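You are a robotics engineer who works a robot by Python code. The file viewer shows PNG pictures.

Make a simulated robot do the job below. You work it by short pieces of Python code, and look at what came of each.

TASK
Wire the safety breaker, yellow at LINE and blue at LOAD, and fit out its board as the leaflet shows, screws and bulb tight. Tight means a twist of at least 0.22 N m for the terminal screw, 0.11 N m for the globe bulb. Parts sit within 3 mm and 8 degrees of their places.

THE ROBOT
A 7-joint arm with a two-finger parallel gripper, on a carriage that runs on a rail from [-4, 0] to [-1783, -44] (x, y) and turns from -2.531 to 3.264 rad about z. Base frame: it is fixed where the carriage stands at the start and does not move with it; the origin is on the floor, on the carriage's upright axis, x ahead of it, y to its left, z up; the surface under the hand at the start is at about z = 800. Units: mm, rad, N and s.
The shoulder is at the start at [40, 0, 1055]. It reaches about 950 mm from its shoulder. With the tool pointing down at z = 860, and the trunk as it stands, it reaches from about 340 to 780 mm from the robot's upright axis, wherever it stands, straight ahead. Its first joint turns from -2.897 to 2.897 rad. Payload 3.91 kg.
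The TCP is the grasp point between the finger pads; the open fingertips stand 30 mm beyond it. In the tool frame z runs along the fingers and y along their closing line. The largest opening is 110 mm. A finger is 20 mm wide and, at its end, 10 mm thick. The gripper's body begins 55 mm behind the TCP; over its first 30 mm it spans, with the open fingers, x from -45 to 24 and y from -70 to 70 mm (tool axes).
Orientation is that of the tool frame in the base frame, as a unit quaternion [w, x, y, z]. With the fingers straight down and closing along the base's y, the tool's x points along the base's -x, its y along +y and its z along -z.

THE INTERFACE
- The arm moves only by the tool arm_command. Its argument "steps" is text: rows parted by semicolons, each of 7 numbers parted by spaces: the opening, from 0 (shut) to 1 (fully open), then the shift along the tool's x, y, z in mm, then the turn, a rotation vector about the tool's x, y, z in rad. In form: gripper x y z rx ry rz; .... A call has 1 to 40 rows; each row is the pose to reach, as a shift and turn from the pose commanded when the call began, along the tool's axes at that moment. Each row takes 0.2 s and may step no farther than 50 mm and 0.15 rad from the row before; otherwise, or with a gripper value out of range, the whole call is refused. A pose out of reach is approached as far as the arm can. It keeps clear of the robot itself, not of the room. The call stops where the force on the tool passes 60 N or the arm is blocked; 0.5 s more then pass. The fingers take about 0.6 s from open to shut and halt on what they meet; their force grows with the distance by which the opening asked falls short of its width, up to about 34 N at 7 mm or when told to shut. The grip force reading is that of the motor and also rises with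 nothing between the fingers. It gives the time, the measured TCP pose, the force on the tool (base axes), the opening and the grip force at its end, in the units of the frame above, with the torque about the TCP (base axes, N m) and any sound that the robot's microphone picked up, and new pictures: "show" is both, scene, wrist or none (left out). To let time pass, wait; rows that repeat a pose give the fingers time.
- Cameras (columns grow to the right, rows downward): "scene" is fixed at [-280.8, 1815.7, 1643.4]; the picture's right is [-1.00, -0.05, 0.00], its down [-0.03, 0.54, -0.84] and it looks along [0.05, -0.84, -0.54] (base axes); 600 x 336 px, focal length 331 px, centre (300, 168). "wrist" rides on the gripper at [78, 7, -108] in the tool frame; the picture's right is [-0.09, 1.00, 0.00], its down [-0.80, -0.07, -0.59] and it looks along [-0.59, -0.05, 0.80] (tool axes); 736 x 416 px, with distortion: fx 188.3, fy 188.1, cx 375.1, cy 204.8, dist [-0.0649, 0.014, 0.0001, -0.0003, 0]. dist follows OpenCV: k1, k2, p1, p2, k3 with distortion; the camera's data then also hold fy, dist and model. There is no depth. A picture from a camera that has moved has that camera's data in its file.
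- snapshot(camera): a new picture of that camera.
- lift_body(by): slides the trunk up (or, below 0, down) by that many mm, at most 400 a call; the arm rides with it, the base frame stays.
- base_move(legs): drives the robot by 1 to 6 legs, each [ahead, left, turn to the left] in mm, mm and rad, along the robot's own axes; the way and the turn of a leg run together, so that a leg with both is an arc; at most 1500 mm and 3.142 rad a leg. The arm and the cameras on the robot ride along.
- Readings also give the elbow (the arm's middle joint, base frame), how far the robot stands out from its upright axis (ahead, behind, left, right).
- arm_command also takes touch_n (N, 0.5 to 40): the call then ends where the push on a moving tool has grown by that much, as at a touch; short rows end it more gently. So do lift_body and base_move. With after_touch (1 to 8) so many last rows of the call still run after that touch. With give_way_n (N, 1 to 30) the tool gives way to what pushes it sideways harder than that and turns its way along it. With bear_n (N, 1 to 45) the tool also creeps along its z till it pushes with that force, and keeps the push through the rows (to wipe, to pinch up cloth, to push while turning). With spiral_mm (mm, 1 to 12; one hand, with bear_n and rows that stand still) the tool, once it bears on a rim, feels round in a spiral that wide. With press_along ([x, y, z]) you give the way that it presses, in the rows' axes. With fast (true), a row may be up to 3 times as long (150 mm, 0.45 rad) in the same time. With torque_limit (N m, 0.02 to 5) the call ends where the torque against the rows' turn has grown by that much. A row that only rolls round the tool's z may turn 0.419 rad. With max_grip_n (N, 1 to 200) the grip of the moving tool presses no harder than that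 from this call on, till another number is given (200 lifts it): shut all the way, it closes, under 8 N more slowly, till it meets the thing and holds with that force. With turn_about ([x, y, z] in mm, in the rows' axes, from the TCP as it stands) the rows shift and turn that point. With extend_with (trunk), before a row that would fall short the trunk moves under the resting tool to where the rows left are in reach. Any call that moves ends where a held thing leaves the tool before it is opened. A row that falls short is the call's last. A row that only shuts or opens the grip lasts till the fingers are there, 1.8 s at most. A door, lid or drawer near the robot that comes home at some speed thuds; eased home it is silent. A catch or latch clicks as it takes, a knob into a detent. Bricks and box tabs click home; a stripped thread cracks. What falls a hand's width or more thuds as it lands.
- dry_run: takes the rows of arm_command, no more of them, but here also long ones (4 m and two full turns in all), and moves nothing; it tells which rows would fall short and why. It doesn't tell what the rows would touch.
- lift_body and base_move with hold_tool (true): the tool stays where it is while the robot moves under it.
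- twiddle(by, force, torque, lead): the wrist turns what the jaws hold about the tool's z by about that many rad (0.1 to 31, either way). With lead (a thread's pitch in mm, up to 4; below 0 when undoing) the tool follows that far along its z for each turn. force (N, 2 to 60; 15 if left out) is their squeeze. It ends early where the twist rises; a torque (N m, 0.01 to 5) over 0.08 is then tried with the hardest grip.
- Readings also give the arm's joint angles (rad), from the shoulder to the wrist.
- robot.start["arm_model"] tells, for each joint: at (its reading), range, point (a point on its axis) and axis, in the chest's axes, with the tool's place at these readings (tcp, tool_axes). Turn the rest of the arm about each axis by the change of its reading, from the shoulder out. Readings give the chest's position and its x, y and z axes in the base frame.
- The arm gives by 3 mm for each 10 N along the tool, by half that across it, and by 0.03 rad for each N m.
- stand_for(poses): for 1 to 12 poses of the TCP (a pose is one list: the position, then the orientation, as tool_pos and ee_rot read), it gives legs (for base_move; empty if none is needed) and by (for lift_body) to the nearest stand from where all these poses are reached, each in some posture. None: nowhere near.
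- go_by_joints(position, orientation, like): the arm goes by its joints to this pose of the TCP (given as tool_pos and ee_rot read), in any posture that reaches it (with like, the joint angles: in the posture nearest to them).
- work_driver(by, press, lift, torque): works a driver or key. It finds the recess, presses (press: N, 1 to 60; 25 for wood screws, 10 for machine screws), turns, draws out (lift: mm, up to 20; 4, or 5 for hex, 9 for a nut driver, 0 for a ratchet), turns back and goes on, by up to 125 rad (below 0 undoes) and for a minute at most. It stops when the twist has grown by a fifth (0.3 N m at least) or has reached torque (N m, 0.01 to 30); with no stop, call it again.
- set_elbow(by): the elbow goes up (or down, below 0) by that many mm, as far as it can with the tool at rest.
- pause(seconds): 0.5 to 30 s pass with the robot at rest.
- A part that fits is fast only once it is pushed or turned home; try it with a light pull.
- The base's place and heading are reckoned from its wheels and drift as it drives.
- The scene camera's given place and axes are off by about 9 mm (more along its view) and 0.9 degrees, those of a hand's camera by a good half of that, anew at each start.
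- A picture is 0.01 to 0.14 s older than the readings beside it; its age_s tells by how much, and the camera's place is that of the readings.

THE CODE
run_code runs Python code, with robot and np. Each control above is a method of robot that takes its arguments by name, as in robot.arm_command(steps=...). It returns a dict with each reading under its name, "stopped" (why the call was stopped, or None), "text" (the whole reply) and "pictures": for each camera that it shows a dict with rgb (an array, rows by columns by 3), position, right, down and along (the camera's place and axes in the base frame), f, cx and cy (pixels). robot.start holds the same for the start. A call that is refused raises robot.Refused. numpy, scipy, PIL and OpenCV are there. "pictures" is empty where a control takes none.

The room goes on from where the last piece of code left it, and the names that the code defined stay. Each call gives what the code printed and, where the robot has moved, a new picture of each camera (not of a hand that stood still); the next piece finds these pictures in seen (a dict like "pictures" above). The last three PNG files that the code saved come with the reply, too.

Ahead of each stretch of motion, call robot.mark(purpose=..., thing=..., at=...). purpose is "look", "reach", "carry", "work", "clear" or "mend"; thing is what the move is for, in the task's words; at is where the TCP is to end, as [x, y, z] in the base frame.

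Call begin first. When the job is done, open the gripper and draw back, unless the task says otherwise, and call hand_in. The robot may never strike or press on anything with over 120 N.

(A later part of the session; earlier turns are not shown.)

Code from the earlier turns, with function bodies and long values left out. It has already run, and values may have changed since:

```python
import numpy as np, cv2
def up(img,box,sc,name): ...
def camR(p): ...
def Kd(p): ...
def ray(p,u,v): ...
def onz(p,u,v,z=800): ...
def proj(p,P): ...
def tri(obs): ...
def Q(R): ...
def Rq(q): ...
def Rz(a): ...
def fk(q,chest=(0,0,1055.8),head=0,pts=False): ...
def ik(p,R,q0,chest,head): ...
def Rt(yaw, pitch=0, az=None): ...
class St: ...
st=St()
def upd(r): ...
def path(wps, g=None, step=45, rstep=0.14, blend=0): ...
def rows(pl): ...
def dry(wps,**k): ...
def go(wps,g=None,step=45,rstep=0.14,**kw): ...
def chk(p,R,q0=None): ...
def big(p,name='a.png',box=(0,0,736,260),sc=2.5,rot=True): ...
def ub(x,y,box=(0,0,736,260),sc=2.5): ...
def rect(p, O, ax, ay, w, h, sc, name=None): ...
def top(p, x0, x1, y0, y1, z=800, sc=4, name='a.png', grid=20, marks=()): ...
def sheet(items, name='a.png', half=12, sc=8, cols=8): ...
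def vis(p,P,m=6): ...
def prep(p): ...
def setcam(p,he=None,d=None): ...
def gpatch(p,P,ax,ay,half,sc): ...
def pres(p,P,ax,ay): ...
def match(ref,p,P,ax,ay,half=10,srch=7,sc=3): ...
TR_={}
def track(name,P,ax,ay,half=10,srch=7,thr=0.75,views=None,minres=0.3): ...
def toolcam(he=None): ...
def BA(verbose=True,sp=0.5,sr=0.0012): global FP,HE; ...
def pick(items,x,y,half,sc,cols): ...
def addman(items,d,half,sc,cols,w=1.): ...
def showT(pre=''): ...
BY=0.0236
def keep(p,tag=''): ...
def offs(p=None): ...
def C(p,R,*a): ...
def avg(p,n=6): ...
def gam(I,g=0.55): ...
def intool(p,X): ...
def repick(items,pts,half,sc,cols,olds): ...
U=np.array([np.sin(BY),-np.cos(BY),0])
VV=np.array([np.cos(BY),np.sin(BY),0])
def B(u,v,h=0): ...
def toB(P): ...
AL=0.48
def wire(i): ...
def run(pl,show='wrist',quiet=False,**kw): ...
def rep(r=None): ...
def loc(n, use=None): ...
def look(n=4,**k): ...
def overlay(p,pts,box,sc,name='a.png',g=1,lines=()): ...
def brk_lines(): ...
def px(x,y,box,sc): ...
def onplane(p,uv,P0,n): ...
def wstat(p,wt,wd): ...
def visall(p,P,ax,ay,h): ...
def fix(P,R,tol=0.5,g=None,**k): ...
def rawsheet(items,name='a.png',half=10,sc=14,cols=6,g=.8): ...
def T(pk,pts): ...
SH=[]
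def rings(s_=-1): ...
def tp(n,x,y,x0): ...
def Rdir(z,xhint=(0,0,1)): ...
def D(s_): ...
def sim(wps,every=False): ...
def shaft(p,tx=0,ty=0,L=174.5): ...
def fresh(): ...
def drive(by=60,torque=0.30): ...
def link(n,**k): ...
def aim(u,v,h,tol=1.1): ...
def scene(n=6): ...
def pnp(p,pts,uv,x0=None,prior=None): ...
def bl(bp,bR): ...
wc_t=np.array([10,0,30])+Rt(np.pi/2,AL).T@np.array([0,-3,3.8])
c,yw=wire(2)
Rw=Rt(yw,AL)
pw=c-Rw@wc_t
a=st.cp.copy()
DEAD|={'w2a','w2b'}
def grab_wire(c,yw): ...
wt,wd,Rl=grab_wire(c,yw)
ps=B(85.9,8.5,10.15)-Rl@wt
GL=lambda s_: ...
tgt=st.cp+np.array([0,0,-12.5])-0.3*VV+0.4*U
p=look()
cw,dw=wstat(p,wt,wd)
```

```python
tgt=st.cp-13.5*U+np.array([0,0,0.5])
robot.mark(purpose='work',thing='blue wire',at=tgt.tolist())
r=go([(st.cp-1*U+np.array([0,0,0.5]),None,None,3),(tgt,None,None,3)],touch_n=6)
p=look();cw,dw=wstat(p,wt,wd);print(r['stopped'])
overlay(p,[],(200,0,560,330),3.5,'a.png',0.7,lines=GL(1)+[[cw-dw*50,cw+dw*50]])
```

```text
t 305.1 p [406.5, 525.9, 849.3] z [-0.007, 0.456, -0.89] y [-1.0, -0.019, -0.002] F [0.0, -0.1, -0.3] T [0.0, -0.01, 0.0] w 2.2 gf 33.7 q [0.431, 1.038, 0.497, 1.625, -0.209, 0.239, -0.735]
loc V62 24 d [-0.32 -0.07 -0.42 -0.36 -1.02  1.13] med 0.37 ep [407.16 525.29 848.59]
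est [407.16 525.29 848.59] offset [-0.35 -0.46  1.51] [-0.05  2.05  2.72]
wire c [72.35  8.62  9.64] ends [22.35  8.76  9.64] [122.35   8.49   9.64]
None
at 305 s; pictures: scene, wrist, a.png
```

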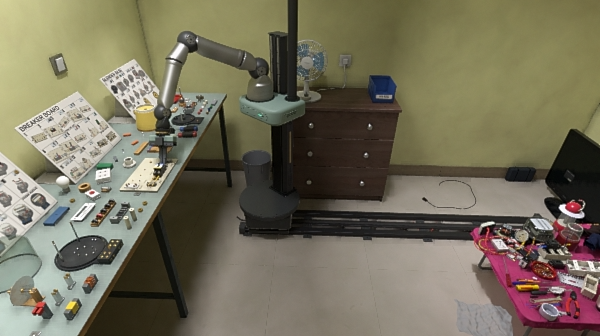

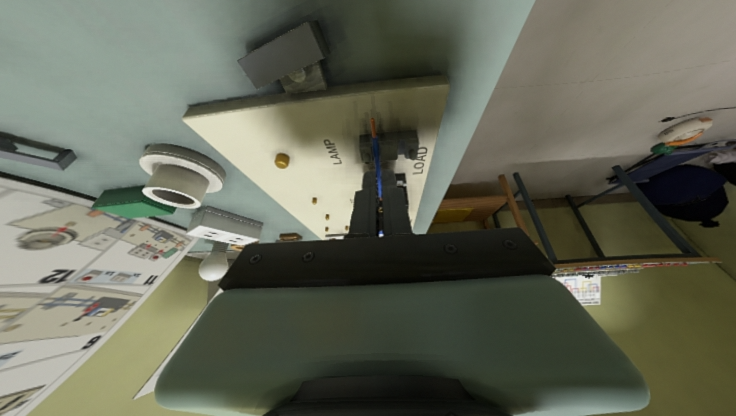

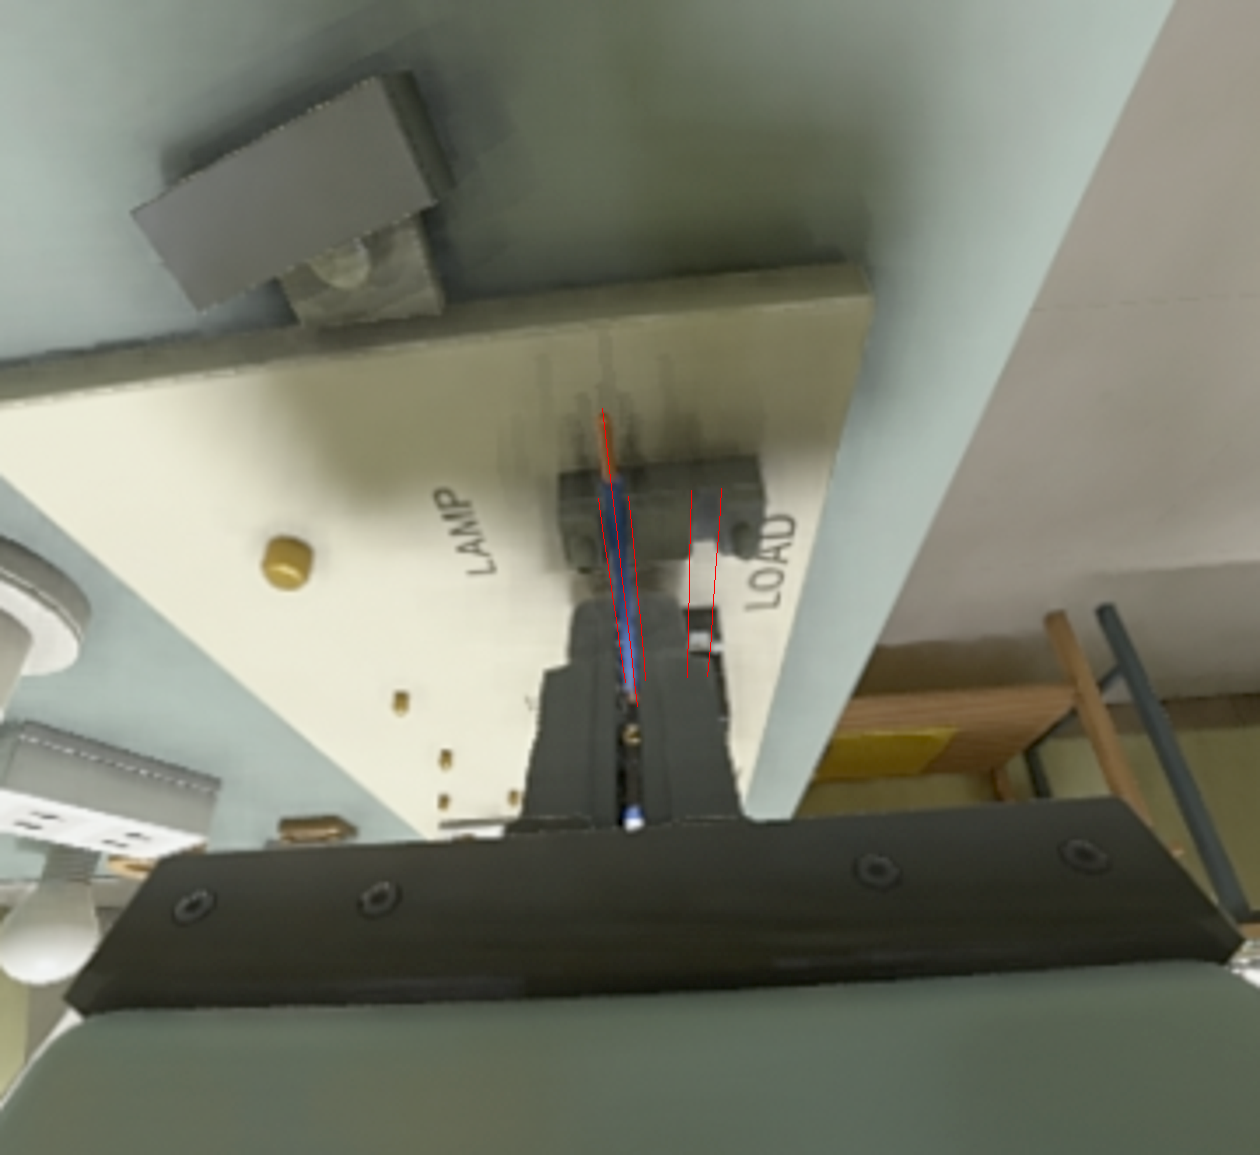

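```python
r=go([(st.cp-2.5*U,None,None,1.3)],touch_n=4)
p=look();cw,dw=wstat(p,wt,wd);print(r['stopped'])
```

```text
t 306.2 p [406.4, 525.9, 849.5] z [-0.007, 0.456, -0.89] y [-1.0, -0.019, -0.002] F [-0.4, -0.3, 0.3] T [-0.02, -0.02, -0.01] w 2.2 gf 33.7 q [0.431, 1.038, 0.497, 1.625, -0.209, 0.239, -0.735]
    {'stopped in row 2': "the force on the tool changed by as much as was asked; the commanded pose now lies on the row's line, as far along as the tool got"} 
loc V63 24 d [-0.33 -0.22 -0.4  -0.3  -0.94  1.3 ] med 0.38 ep [407.05 525.15 848.81]
est [407.05 525.15 848.81] offset [-0.27  0.76  1.28] [-0.23  2.11  2.57]
wire c [72.49  8.51  9.87] ends [22.49  8.64  9.88] [122.49   8.38   9.86]
stopped in row 2: the force on the tool changed by as much as was asked; the commanded pose now lies on the row's line, as far along as the tool got
at 306 s; pictures: scene, wrist
```

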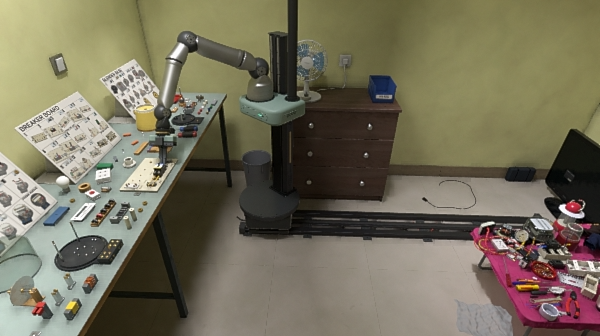

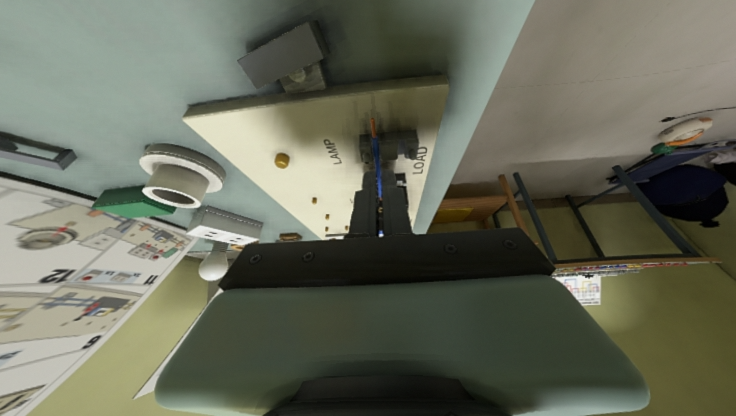

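```python
c,yw=wire(3);print(c,yw)
Rw=Rt(yw,AL);pw=c-Rw@wc_t;print(pw)
robot.mark(purpose='clear',thing='blue wire',at=(st.cp+[0,0,40]).tolist())
p0=st.cp.copy()
wps=[(p0,None,0.07),(p0+[0,0,12],None,0.07,8),(p0+[0,0,45],None,0.14)]
r=go(wps,quiet=True)
print(st.R[:,2],Rw[:,2])
wps=[C((p0+pw)/2+[0,0,62],Rt((yw+np.pi/2+BY)/2,AL),0.14),C(pw+[0,0,40],Rw,0.14),C(pw+[0,0,14],Rw,0.14,20)]
sim(wps)
```

```text
[537.91 372.63 815.3 ] 1.5946862453351727
[537.96 370.64 842.73]
[-0.01  0.46 -0.89] [-0.01  0.46 -0.89]
[472.11 449.04 909.69] [ 0.7   0.95  0.63  1.66 -0.21  0.39 -0.89] 0.0
[537.69 371.4  884.01] [ 0.89  1.05  0.67  1.58 -0.24  0.47 -1.06] 0.0
[537.69 371.4  858.01] [ 0.88  1.1   0.65  1.57 -0.25  0.44 -1.07] 0.0
worst 0.0 rows 8
at 308 s; pictures: scene, wrist
```

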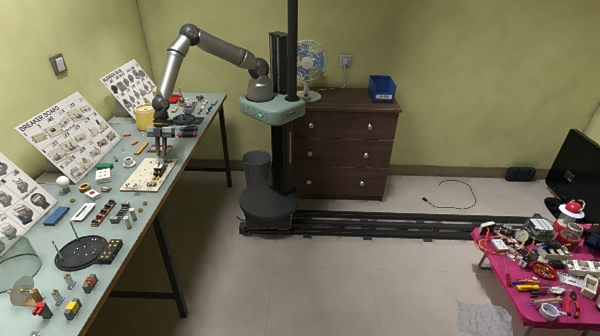

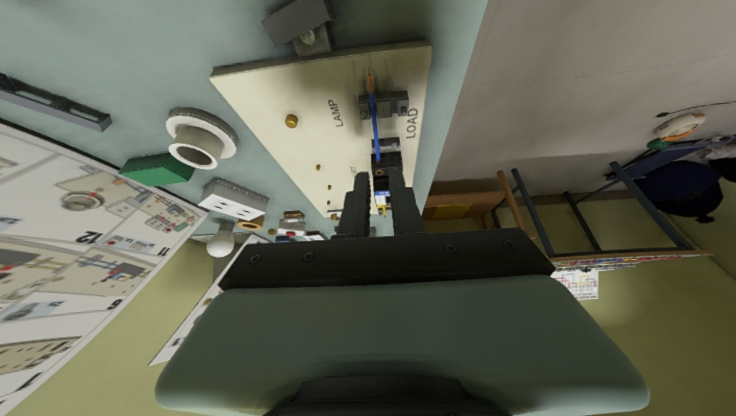

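```python
p=look()
overlay(p,[B(122.5,8.5,10.15)],(250,20,500,240),5,'b.png',0.7,lines=GL(1))
robot.mark(purpose='reach',thing='blue wire',at=pw.tolist())
wps=[C((p0+pw)/2+[0,0,55],Rt((yw+np.pi/2+BY)/2,AL),0.14),C(pw+[0,0,40],Rw,0.14),C(pw+[0,0,14],Rw,0.14,20)]
go(wps);p=look()
dvec=np.array([np.cos(yw),np.sin(yw),0])
print(intool(p,c))
overlay(p,[c],(250,0,500,240),5,'a.png',0.7,lines=[[c-50*dvec,c+50*dvec]])
```

```text
loc V64 31 d [-0.23 -0.4  -0.65 -2.87  0.04  1.57] med 0.34 ep [406.05 525.29 893.22]
est [406.05 525.29 893.22] offset [0.74 0.62 1.87] [1.39 1.44 3.69]
t 309.7 p [539.4, 372.0, 858.6] z [-0.013, 0.466, -0.884] y [-1.0, -0.03, -0.002] F [0.1, -0.7, 0.0] T [0.02, -0.03, 0.01] w 14.8 gf 0.1 q [0.881, 1.107, 0.654, 1.56, -0.26, 0.443, -1.075]
loc V65 20 d [ 0.24  0.24  0.14  0.29  0.34 -0.93] med 0.17 ep [539.69 371.02 858.26]
est [539.69 371.02 858.26] offset [-0.99  0.25  0.34] [-4.    1.74 -1.61]
[18.58  1.75 38.78]
at 310 s; pictures: scene, wrist, b.png, a.png
```

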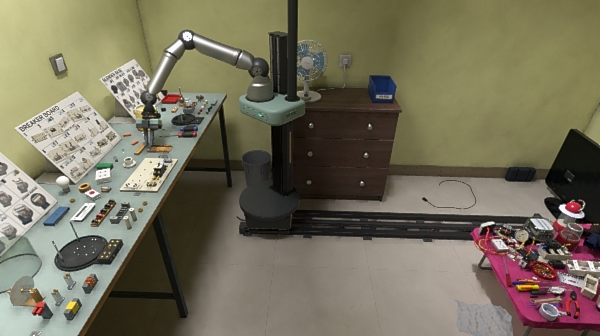

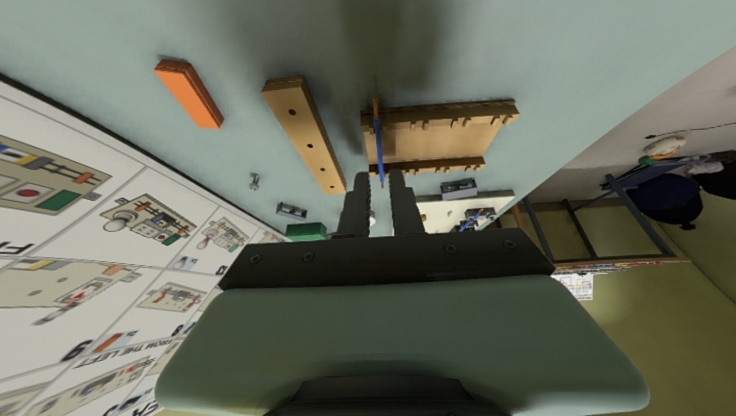

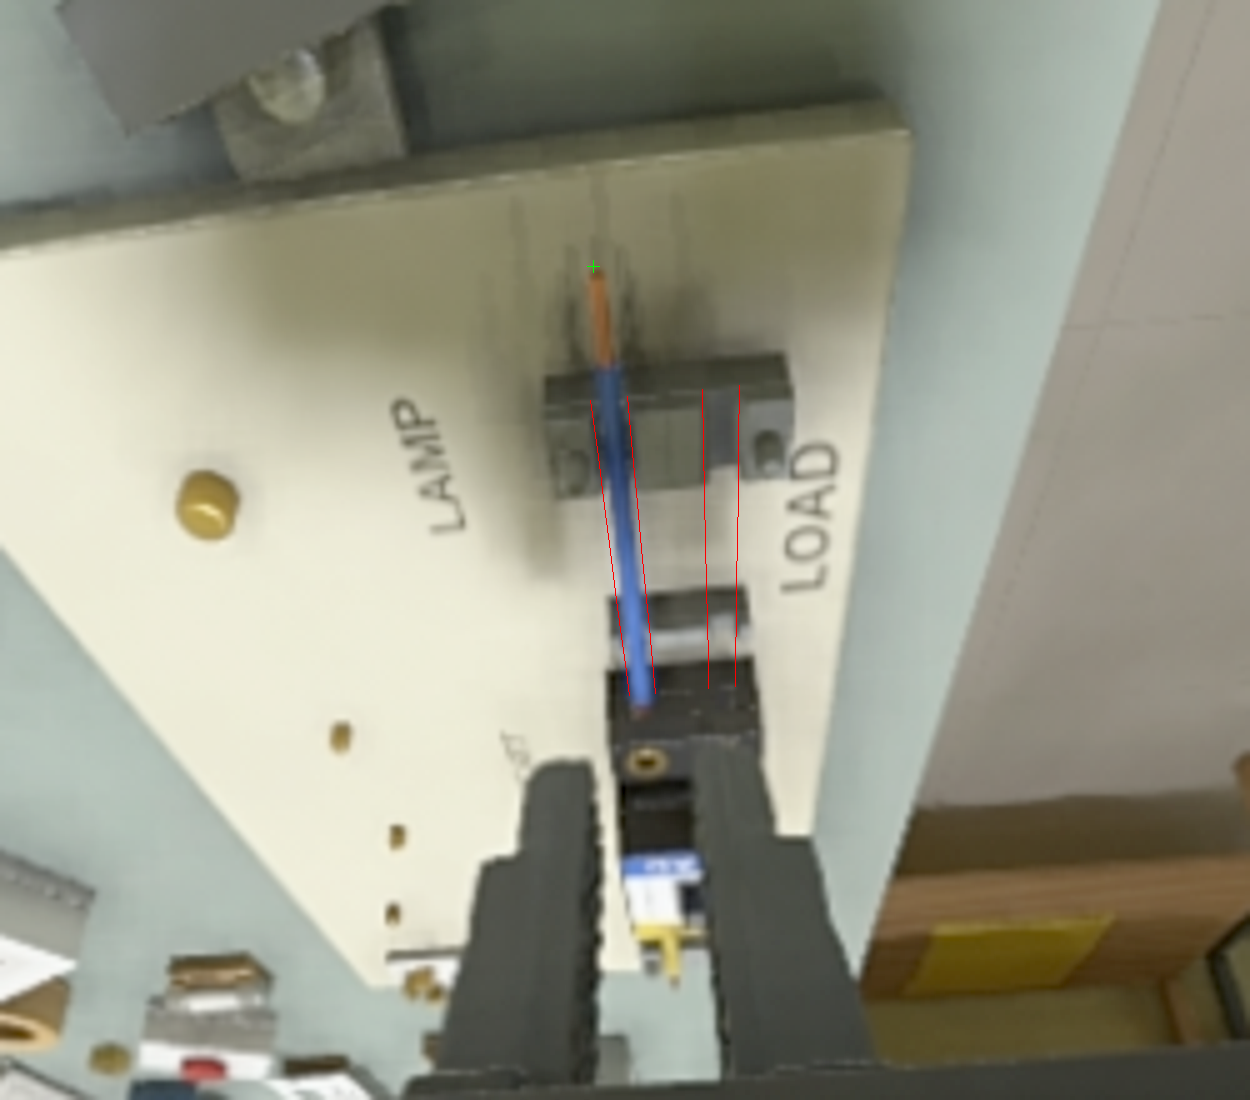

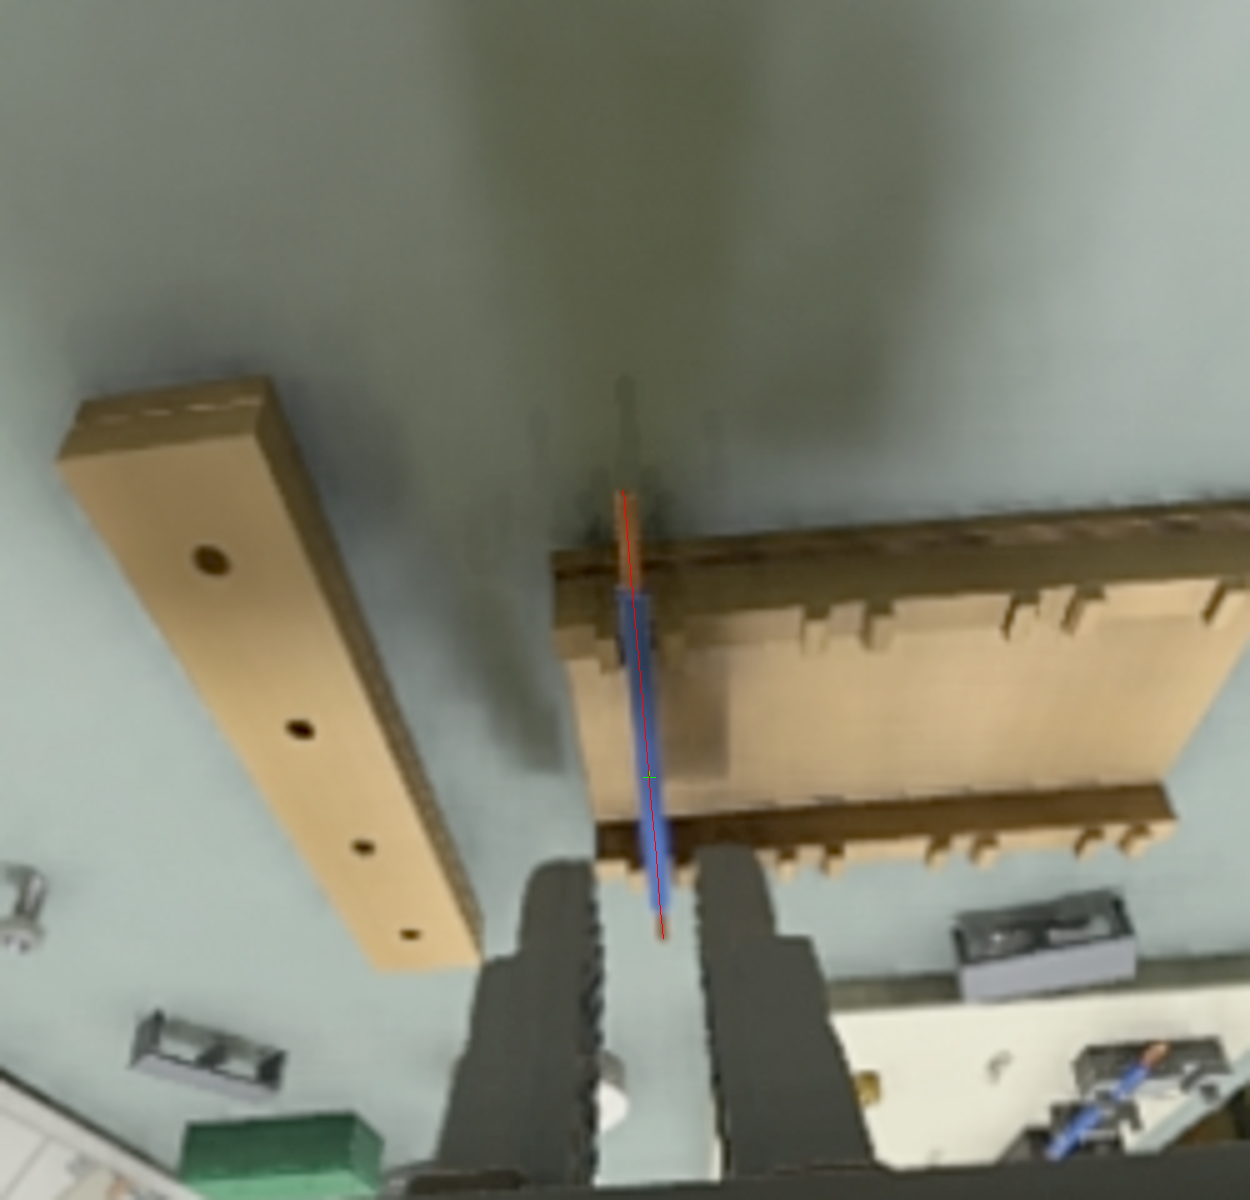

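```python
go([C(pw,Rw,0.14,8)],quiet=True)
DEAD|={'w3a','w3b'}
G=look();print(intool(G,c))
wt,wd,Rl=grab_wire(c,yw);print(wt,wd)
ps=B(85.9,-8.5,10.15)-Rl@wt;print(ps)
```

```text
loc V66 16 d [-0.29 -0.4   0.28  1.06  0.04 -0.83] med 0.2 ep [537.09 370.43 842.17]
est [537.09 370.43 842.17] offset [-0.13  0.47  0.9 ] [0.64 4.77 4.04]
[10.35 -0.78 24.89]
t 311.0 p [536.3, 370.3, 842.7] z [-0.005, 0.457, -0.89] y [-1.0, -0.019, -0.005] F [0.7, 1.1, -0.3] T [-0.02, 0.03, -0.01] w 2.3 gf 34.0 q [0.867, 1.122, 0.634, 1.562, -0.267, 0.415, -1.065]
    {'mean force': [-0.04, 0.02, 0.24]} 
loc V67 16 d [ 0.2   0.33  0.2   0.52  0.54 -0.15] med 0.19 ep [536.95 370.33 843.02]
est [536.95 370.33 843.02] offset [0.01 0.57 0.04] [0.49 4.62 3.43]
[10.44  0.   25.25] [-0.89  0.    0.46]
[390.43 511.14 849.03]
at 311 s; pictures: scene, wrist
```

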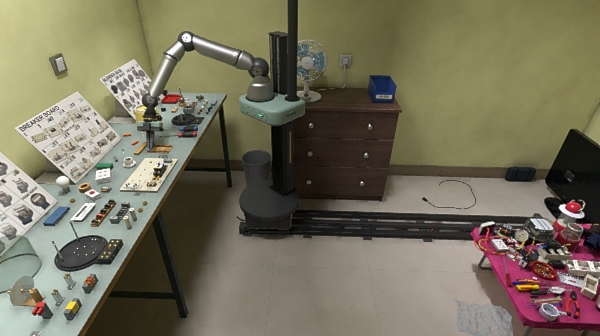

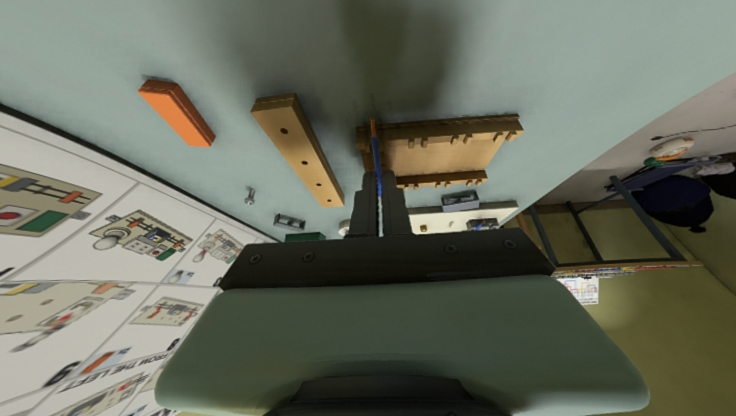

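```python
robot.mark(purpose='carry',thing='blue wire',at=ps.tolist())
p0=st.cp.copy()
st.op=np.array([-0.3,-0.4,1.2])
wps=[(p0+[0,0,12],None,0,10),(p0+[-10,10,45],None,0),C(ps+[10,-15,45],Rl,0),C(ps+[0,0,12.5],Rl,0,20)]
go(wps);p=look();cw,dw=wstat(p,wt,wd)
overlay(p,[],(200,0,560,330),3.5,'a.png',0.7,lines=GL(1)+[[cw-dw*50,cw+dw*50]])
```

```text
t 313.3 p [393.2, 510.6, 863.4] z [-0.015, 0.457, -0.889] y [-1.0, -0.026, 0.004] F [1.3, -0.2, 0.4] T [0.01, 0.01, 0.03] w 2.3 gf 34.1 q [0.456, 0.984, 0.51, 1.712, -0.197, 0.215, -0.74]
loc V68 27 d [-0.81  0.01 -1.09 -0.79 -0.05  0.47] med 0.36 ep [392.44 510.74 861.95]
est [392.44 510.74 861.95] offset [-2.3   0.01  0.78] [1.25 0.31 0.58]
wire c [86.37 -6.63 23.07] ends [36.37 -6.77 23.04] [136.37  -6.49  23.1 ]
at 313 s; pictures: scene, wrist, a.png
```

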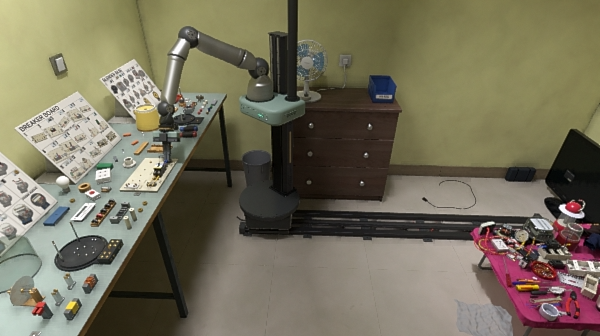

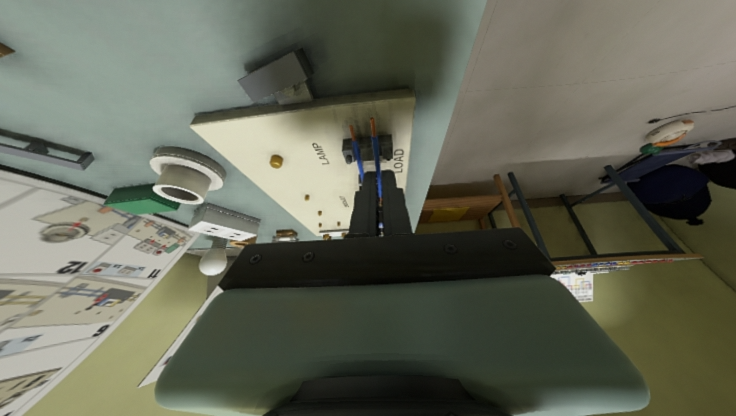

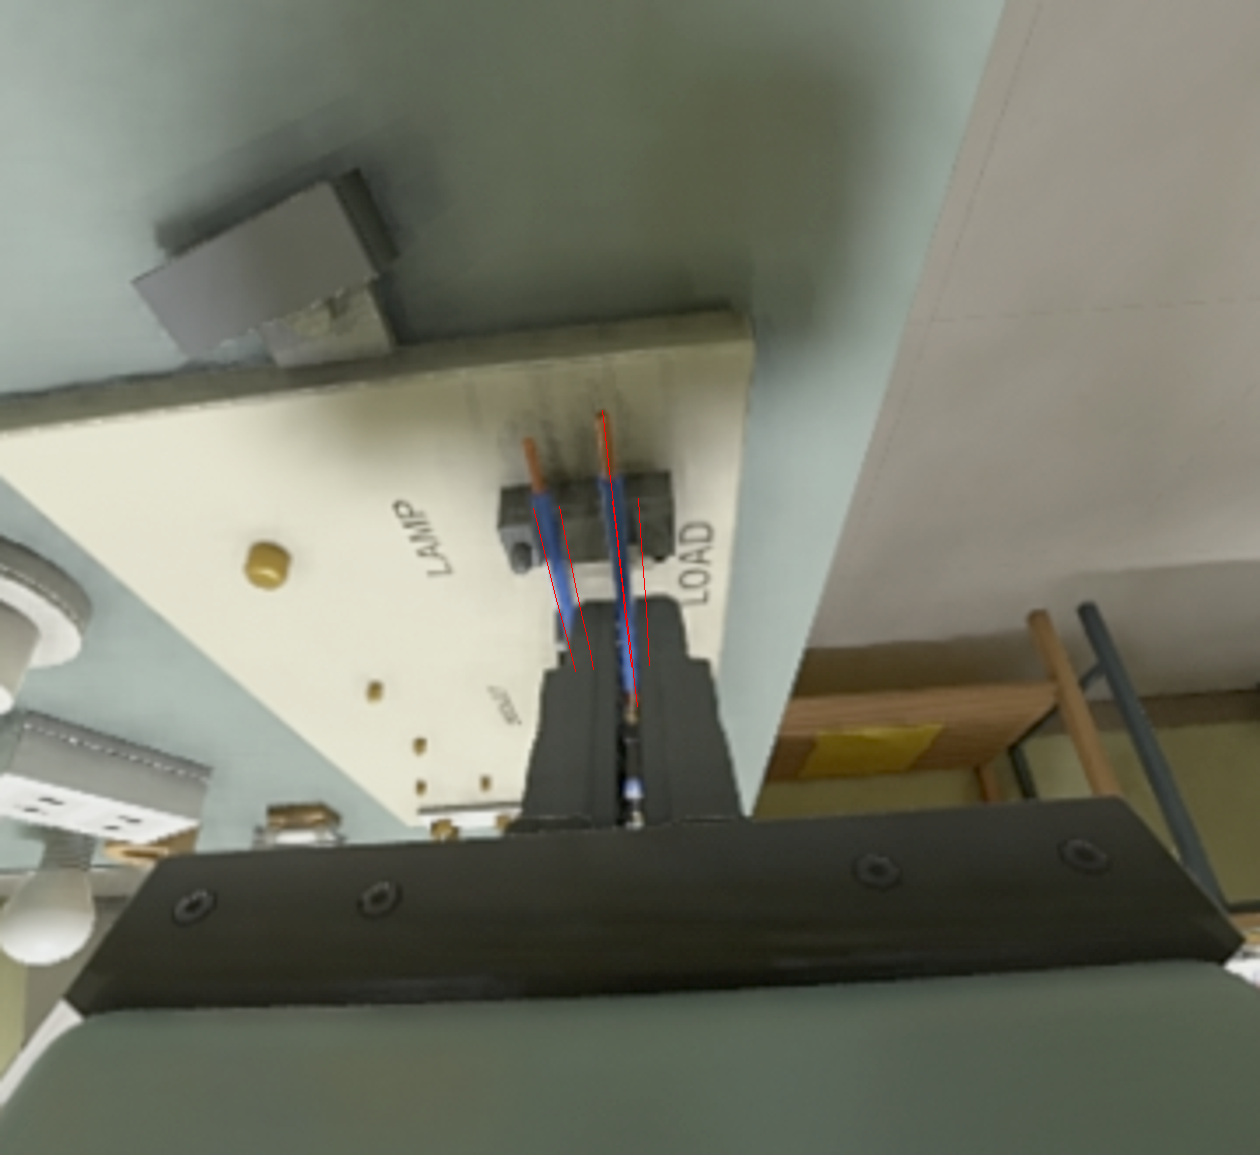

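```python
t1=st.cp-1.9*VV-0.5*U+np.array([0,0,-4]);tgt=t1+np.array([0,0,-8.6])
r=go([(t1,None,None,6),(tgt,None,None,5)],touch_n=4)
p=look();cw,dw=wstat(p,wt,wd);print(r['stopped'])
overlay(p,[],(200,0,560,330),3.5,'a.png',0.7,lines=GL(1)+[[cw-dw*50,cw+dw*50]])
```

```text
t 314.2 p [389.9, 512.3, 849.7] z [-0.015, 0.457, -0.889] y [-1.0, -0.026, 0.004] F [0.8, 0.1, 0.1] T [0.0, 0.01, 0.0] w 2.3 gf 33.9 q [0.443, 1.009, 0.499, 1.707, -0.201, 0.194, -0.74]
loc V69 23 d [-0.16  0.01 -0.49 -0.38 -0.84  0.93] med 0.39 ep [390.11 511.77 848.92]
est [390.11 511.77 848.92] offset [-1.89 -0.57  1.2 ] [1.3  1.03 0.52]
wire c [85.29 -8.91 10.05] ends [35.29 -9.06 10.01] [135.29  -8.77  10.08]
None
at 314 s; pictures: scene, wrist, a.png
```

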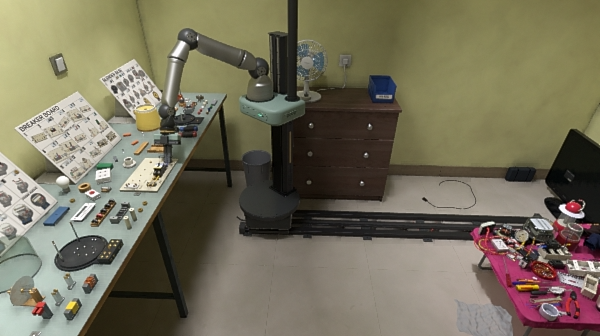

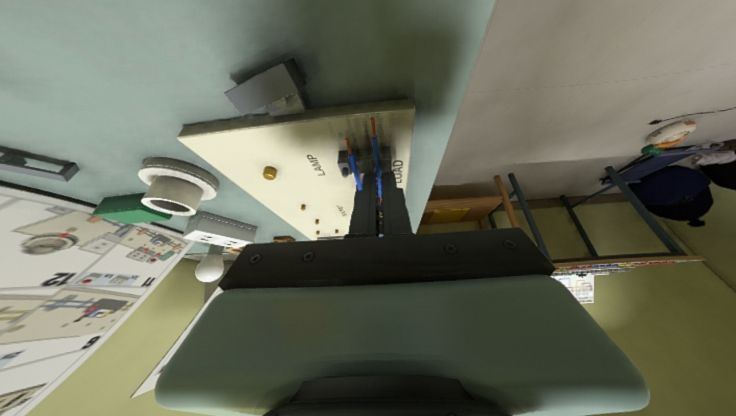

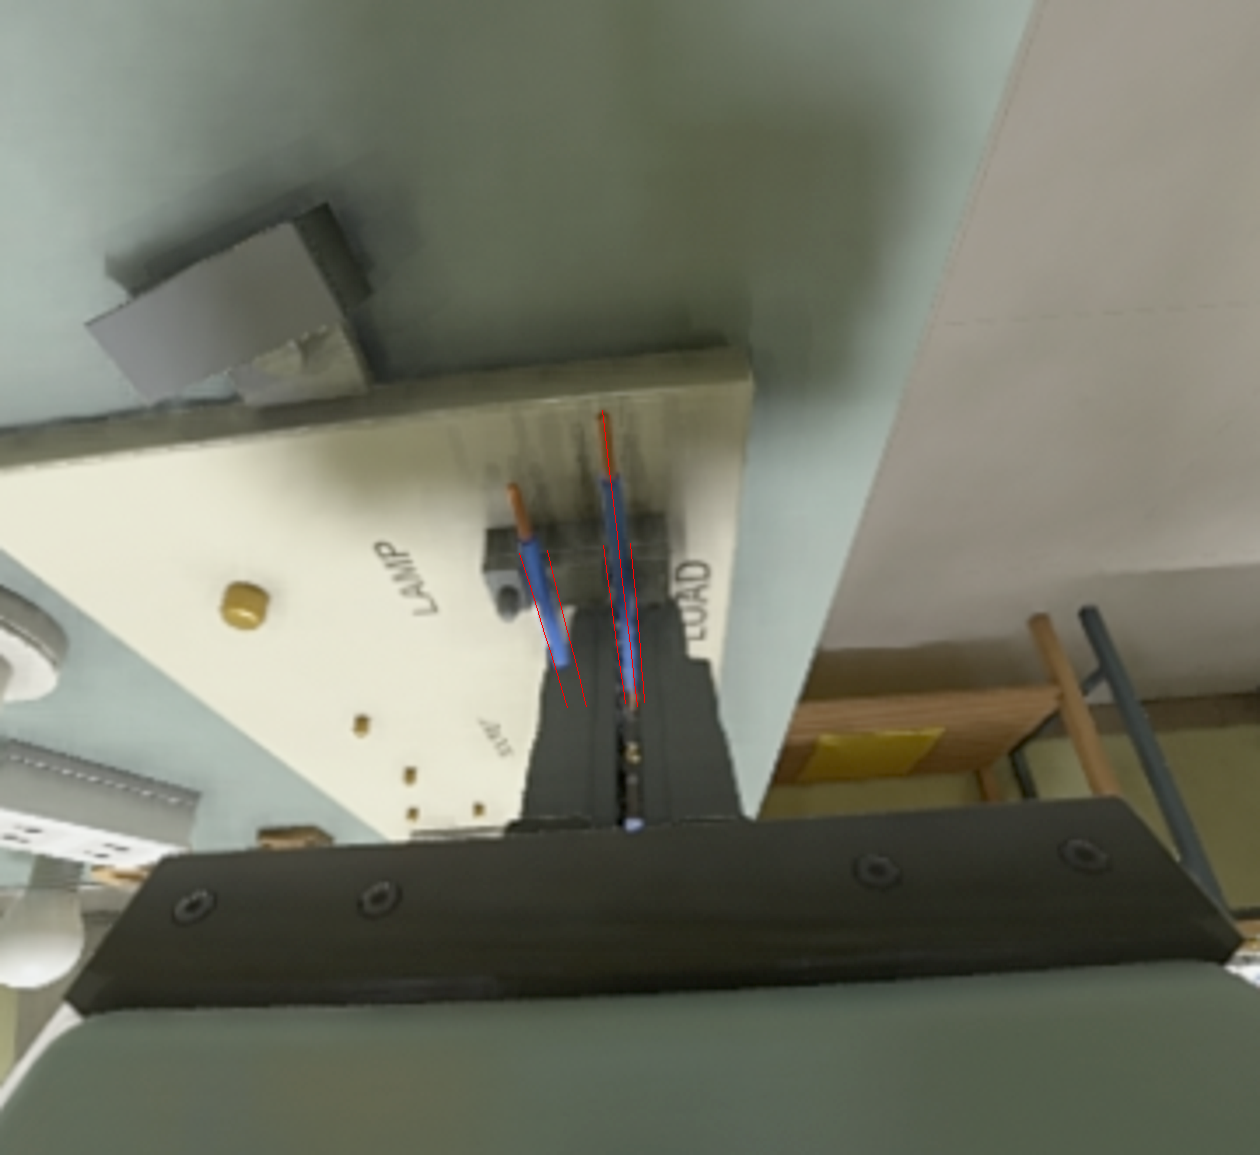

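```python
tgt=st.cp-15*U+0.6*VV
robot.mark(purpose='work',thing='blue wire',at=tgt.tolist())
r=go([(st.cp-1*U+0.6*VV,None,None,3),(st.cp-11.5*U+0.6*VV,None,None,3),(tgt,None,None,1.3)],touch_n=4.5)
p=look();cw,dw=wstat(p,wt,wd);print(r['stopped'])
overlay(p,[],(200,0,560,330),3.5,'a.png',0.7,lines=GL(1)+[[cw-dw*50,cw+dw*50]])
```

```text
t 316.1 p [390.8, 526.3, 850.3] z [-0.012, 0.455, -0.89] y [-1.0, -0.025, 0.001] F [1.7, -2.6, 0.0] T [-0.02, -0.03, -0.03] w 2.3 gf 34.2 q [0.412, 1.018, 0.489, 1.67, -0.195, 0.209, -0.726]
loc V70 22 d [-0.18 -0.38 -0.91 -1.76  0.02  0.78] med 0.45 ep [389.86 525.29 849.06]
est [389.86 525.29 849.06] offset [-1.39  0.92  1.06] [4.19 2.19 0.79]
wire c [71.85 -8.82 10.18] ends [21.85 -8.95 10.  ] [121.85  -8.68  10.36]
None
at 316 s; pictures: scene, wrist, a.png
```

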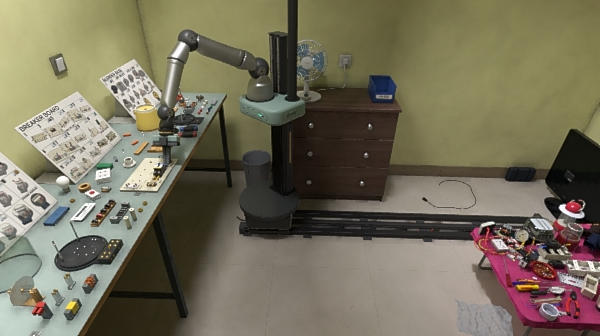

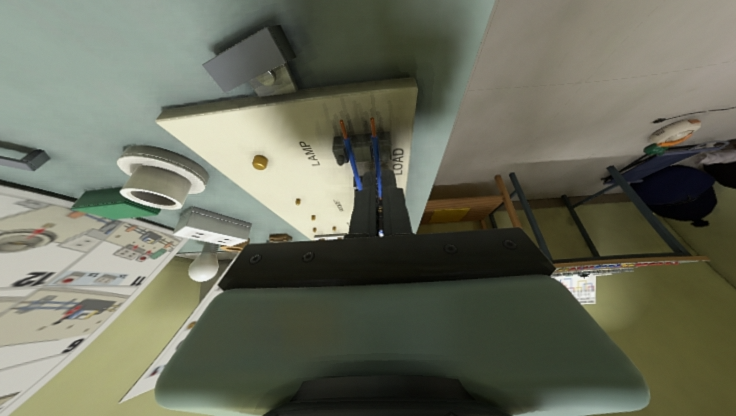

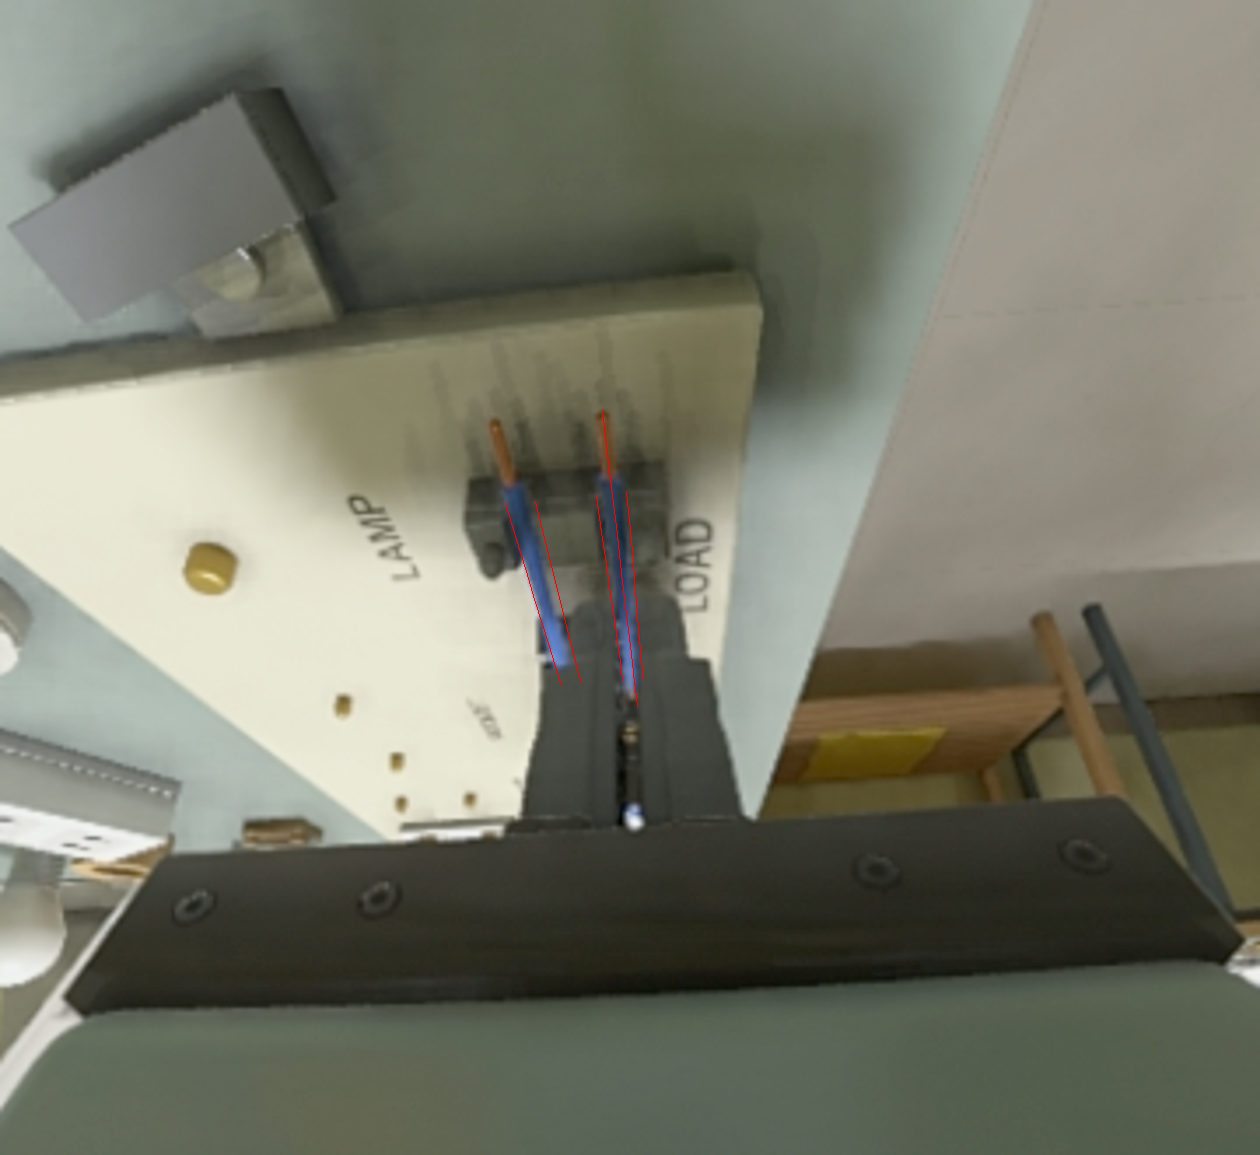

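```python
robot.mark(purpose='clear',thing='blue wire',at=(st.cp+[0,0,45]).tolist())
p0=st.cp+0.7*U
wps=[(p0,None,0.07),(p0+[0,0,12],None,0.07,8),(p0+[0,0,45],None,0.14)]
r=go(wps,quiet=True)
p=look()
overlay(p,[B(122.5,8.5,10.15),B(122.5,-8.5,10.15)],(250,20,500,240),5,'b.png',0.7,lines=GL(1)+rings(1))
print(SH)
Rs=Rt(0.548,0.15);ht=np.array([-5.4,0,26.0]);pg=SH[2]-Rs@ht;print(pg)
chk(pg,Rs);chk(pg+[0,0,15],Rs);chk(pg+[-10,-6,40],Rs)
print(st.r['chest position'])
print([k for k in TR_ if not k[0].isdigit()][:100])
```

```text
loc V71 32 d [-0.76  0.43 -0.52  0.26  0.71  0.97] med 0.27 ep [389.08 525.22 894.81]
est [389.08 525.22 894.81] offset [-0.6   0.29  0.32] [2.93 1.73 0.42]
[array([566.51, 441.15, 813.3 ]), array([629.05, 429.84, 813.3 ]), array([668.82, 408.14, 813.3 ]), array([650.81, 221.04, 813.3 ])]
[660.95 403.33 838.2 ]
[661.  403.3 838.2] [ 0.41  1.32  0.13  0.8  -0.15  0.89  0.04] err 0.0
[661.  403.3 853.2] [ 0.41  1.29  0.13  0.81 -0.15  0.9   0.04] err 0.0
[651.  397.3 878.2] [ 0.41  1.2   0.12  0.93 -0.13  0.87  0.04] err 0.0
[0.4, 0.1, 1132.2]
['h1', 'h2', 'h3', 'h4', 'c_fr', 'c_fl', 'L0_0', 'L0_1', 'L0_3', 'L0_4', 'L0_5', 'L0_6', 'L1_0', 'L1_1', 'L1_2', 'L1_3', 'L1_4', 'L1_5', 'L1_6', 'L1_7', 'L2_0', 'L2_1', 'L2_2', 'L2_3', 'L2_4', 'L2_6', 'L2_7', 'L2_8', 'L3_0', 'L3_1', 'L3_2', 'L3_3', 'L3_4', 'L3_6', 'L4_1', 'L5_0', 'L5_6', 'L6_0', 'L6_1', 'L6_6', 'L6_7', 'L7_0', 'L7_1', 'L7_2', 'L7_6', 'L7_7', 'L8_0', 'L8_1', 'L8_2', 'L8_3', 'L8_6', 'L8_7', 'L9_1', 'L9_2', 'L9_3', 'L9_6', 'L9_7', 'L10_2', 'L10_3', 'L10_4', 'L11_0', 'L12_0', 'L12_5', 'L13_5', 'L14_5', 'L14_6', 'c_nr', 'tLAMP', 'tSOCK', 'b_r1', 'b_r2', 'b_w1', 'b_w2', 'b_w3', 'b_w4', 's1', 's2', 'pinL', 'pinR', 'spinR', 'lpin', 'w3a', 'w3b', 'w2a', 'w2b', 'w1a', 'w1b', 'w0a', 'w0b', 'tLO', 'tAD',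 'tLA', 'tMP', 'tET', 'tSO', 'tCK', 'tLI', 'tHT', 'tFU', 'kLO']
at 318 s; pictures: scene, wrist, b.png
```

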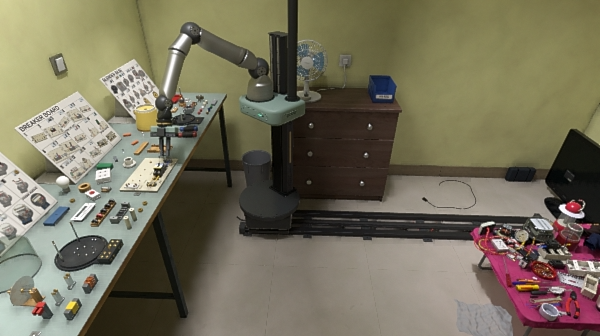

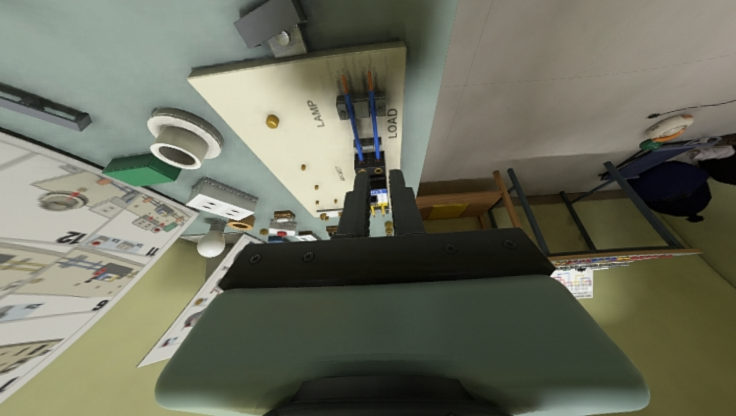

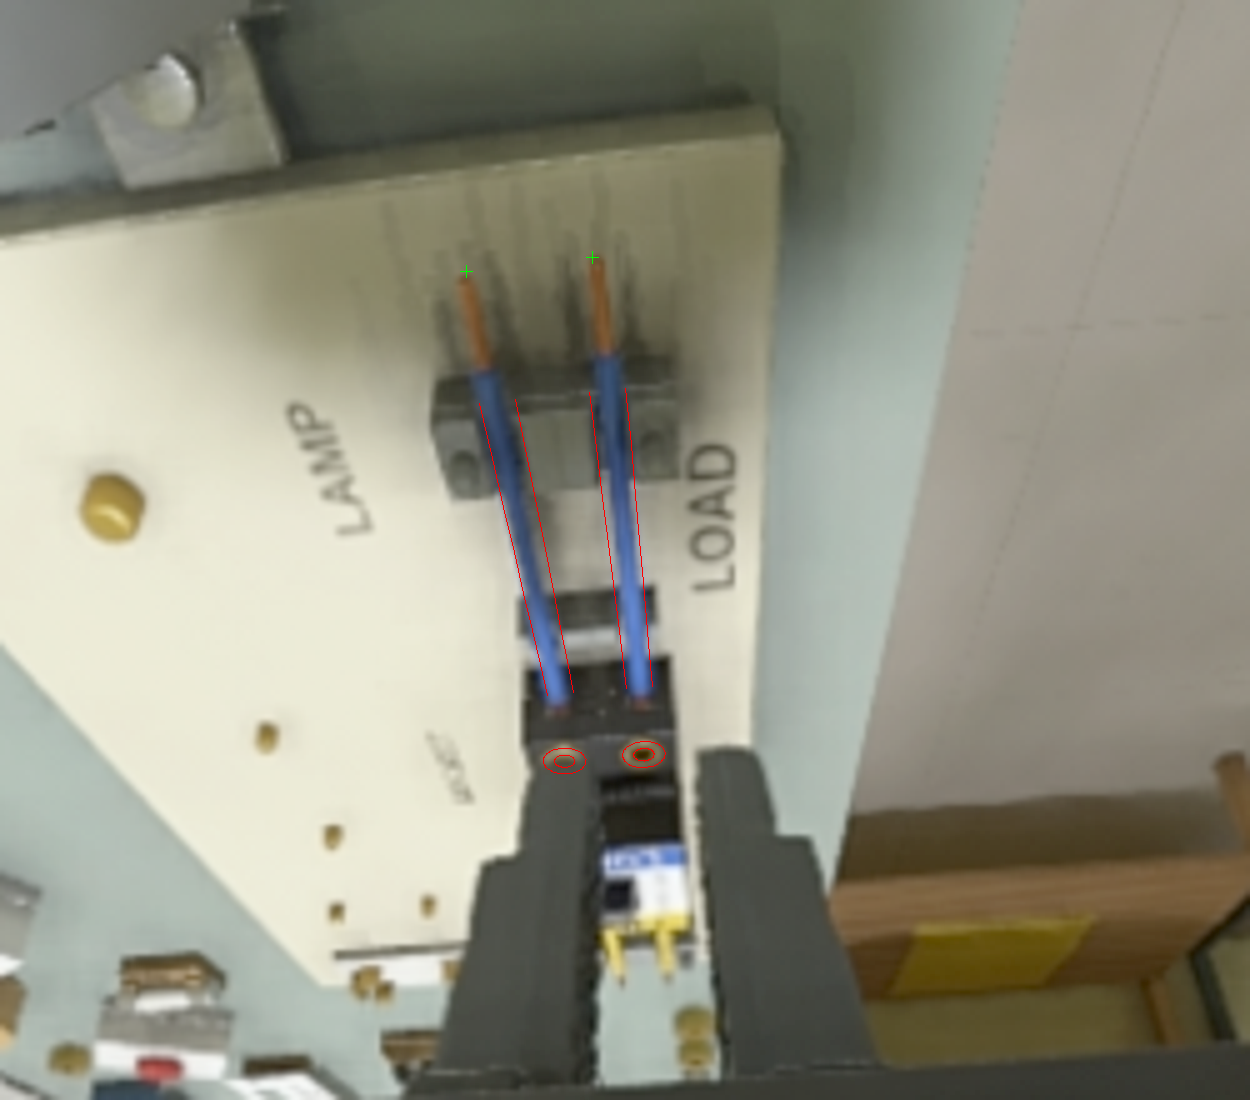

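```python
robot.mark(purpose='reach',thing='terminal screw',at=pg.tolist())
st.op=np.array([0,0,0.5]);
wps=[((520,465,905),Rt(1.05,0.3),0.16),C(pg+[-10,-3,45],Rs,0.16),C(pg+[0,0,14],Rs,0.16,20)]
sim(wps)
go(wps);p=look()
print(intool(p,SH[2]))
overlay(p,[SH[2],SH[2]-[0,0,13.6]],(325,110,435,230),10,'a.png',0.8)
```

```text
[520. 465. 905.] [ 0.32  0.92  0.19  1.46 -0.08  0.49 -0.33] 0.0
[650.95 400.33 883.7 ] [ 0.36  1.19  0.01  0.92 -0.01  0.88 -0.01] 0.0
[660.95 403.33 852.7 ] [ 0.37  1.28  0.01  0.81 -0.01  0.9  -0.02] 0.0
worst 0.0 rows 11
t 320.4 p [661.0, 402.5, 852.0] z [0.126, 0.077, -0.989] y [-0.521, 0.853, 0.0] F [-0.4, -0.3, 0.2] T [0.0, -0.01, -0.01] w 18.1 gf 0.2 q [0.356, 1.285, -0.014, 0.812, 0.021, 0.895, -0.03]
loc V72 3 d [ 0.49 -0.95  0.09 -0.12 -0.06  0.01] med 0.16 ep [660.66 401.41 852.07]
est [660.66 401.41 852.07] offset [0.3  1.92 0.64] [ 3.32  0.75 -0.11]
[-4.61  1.47 39.89]
at 320 s; pictures: scene, wrist, a.png
```

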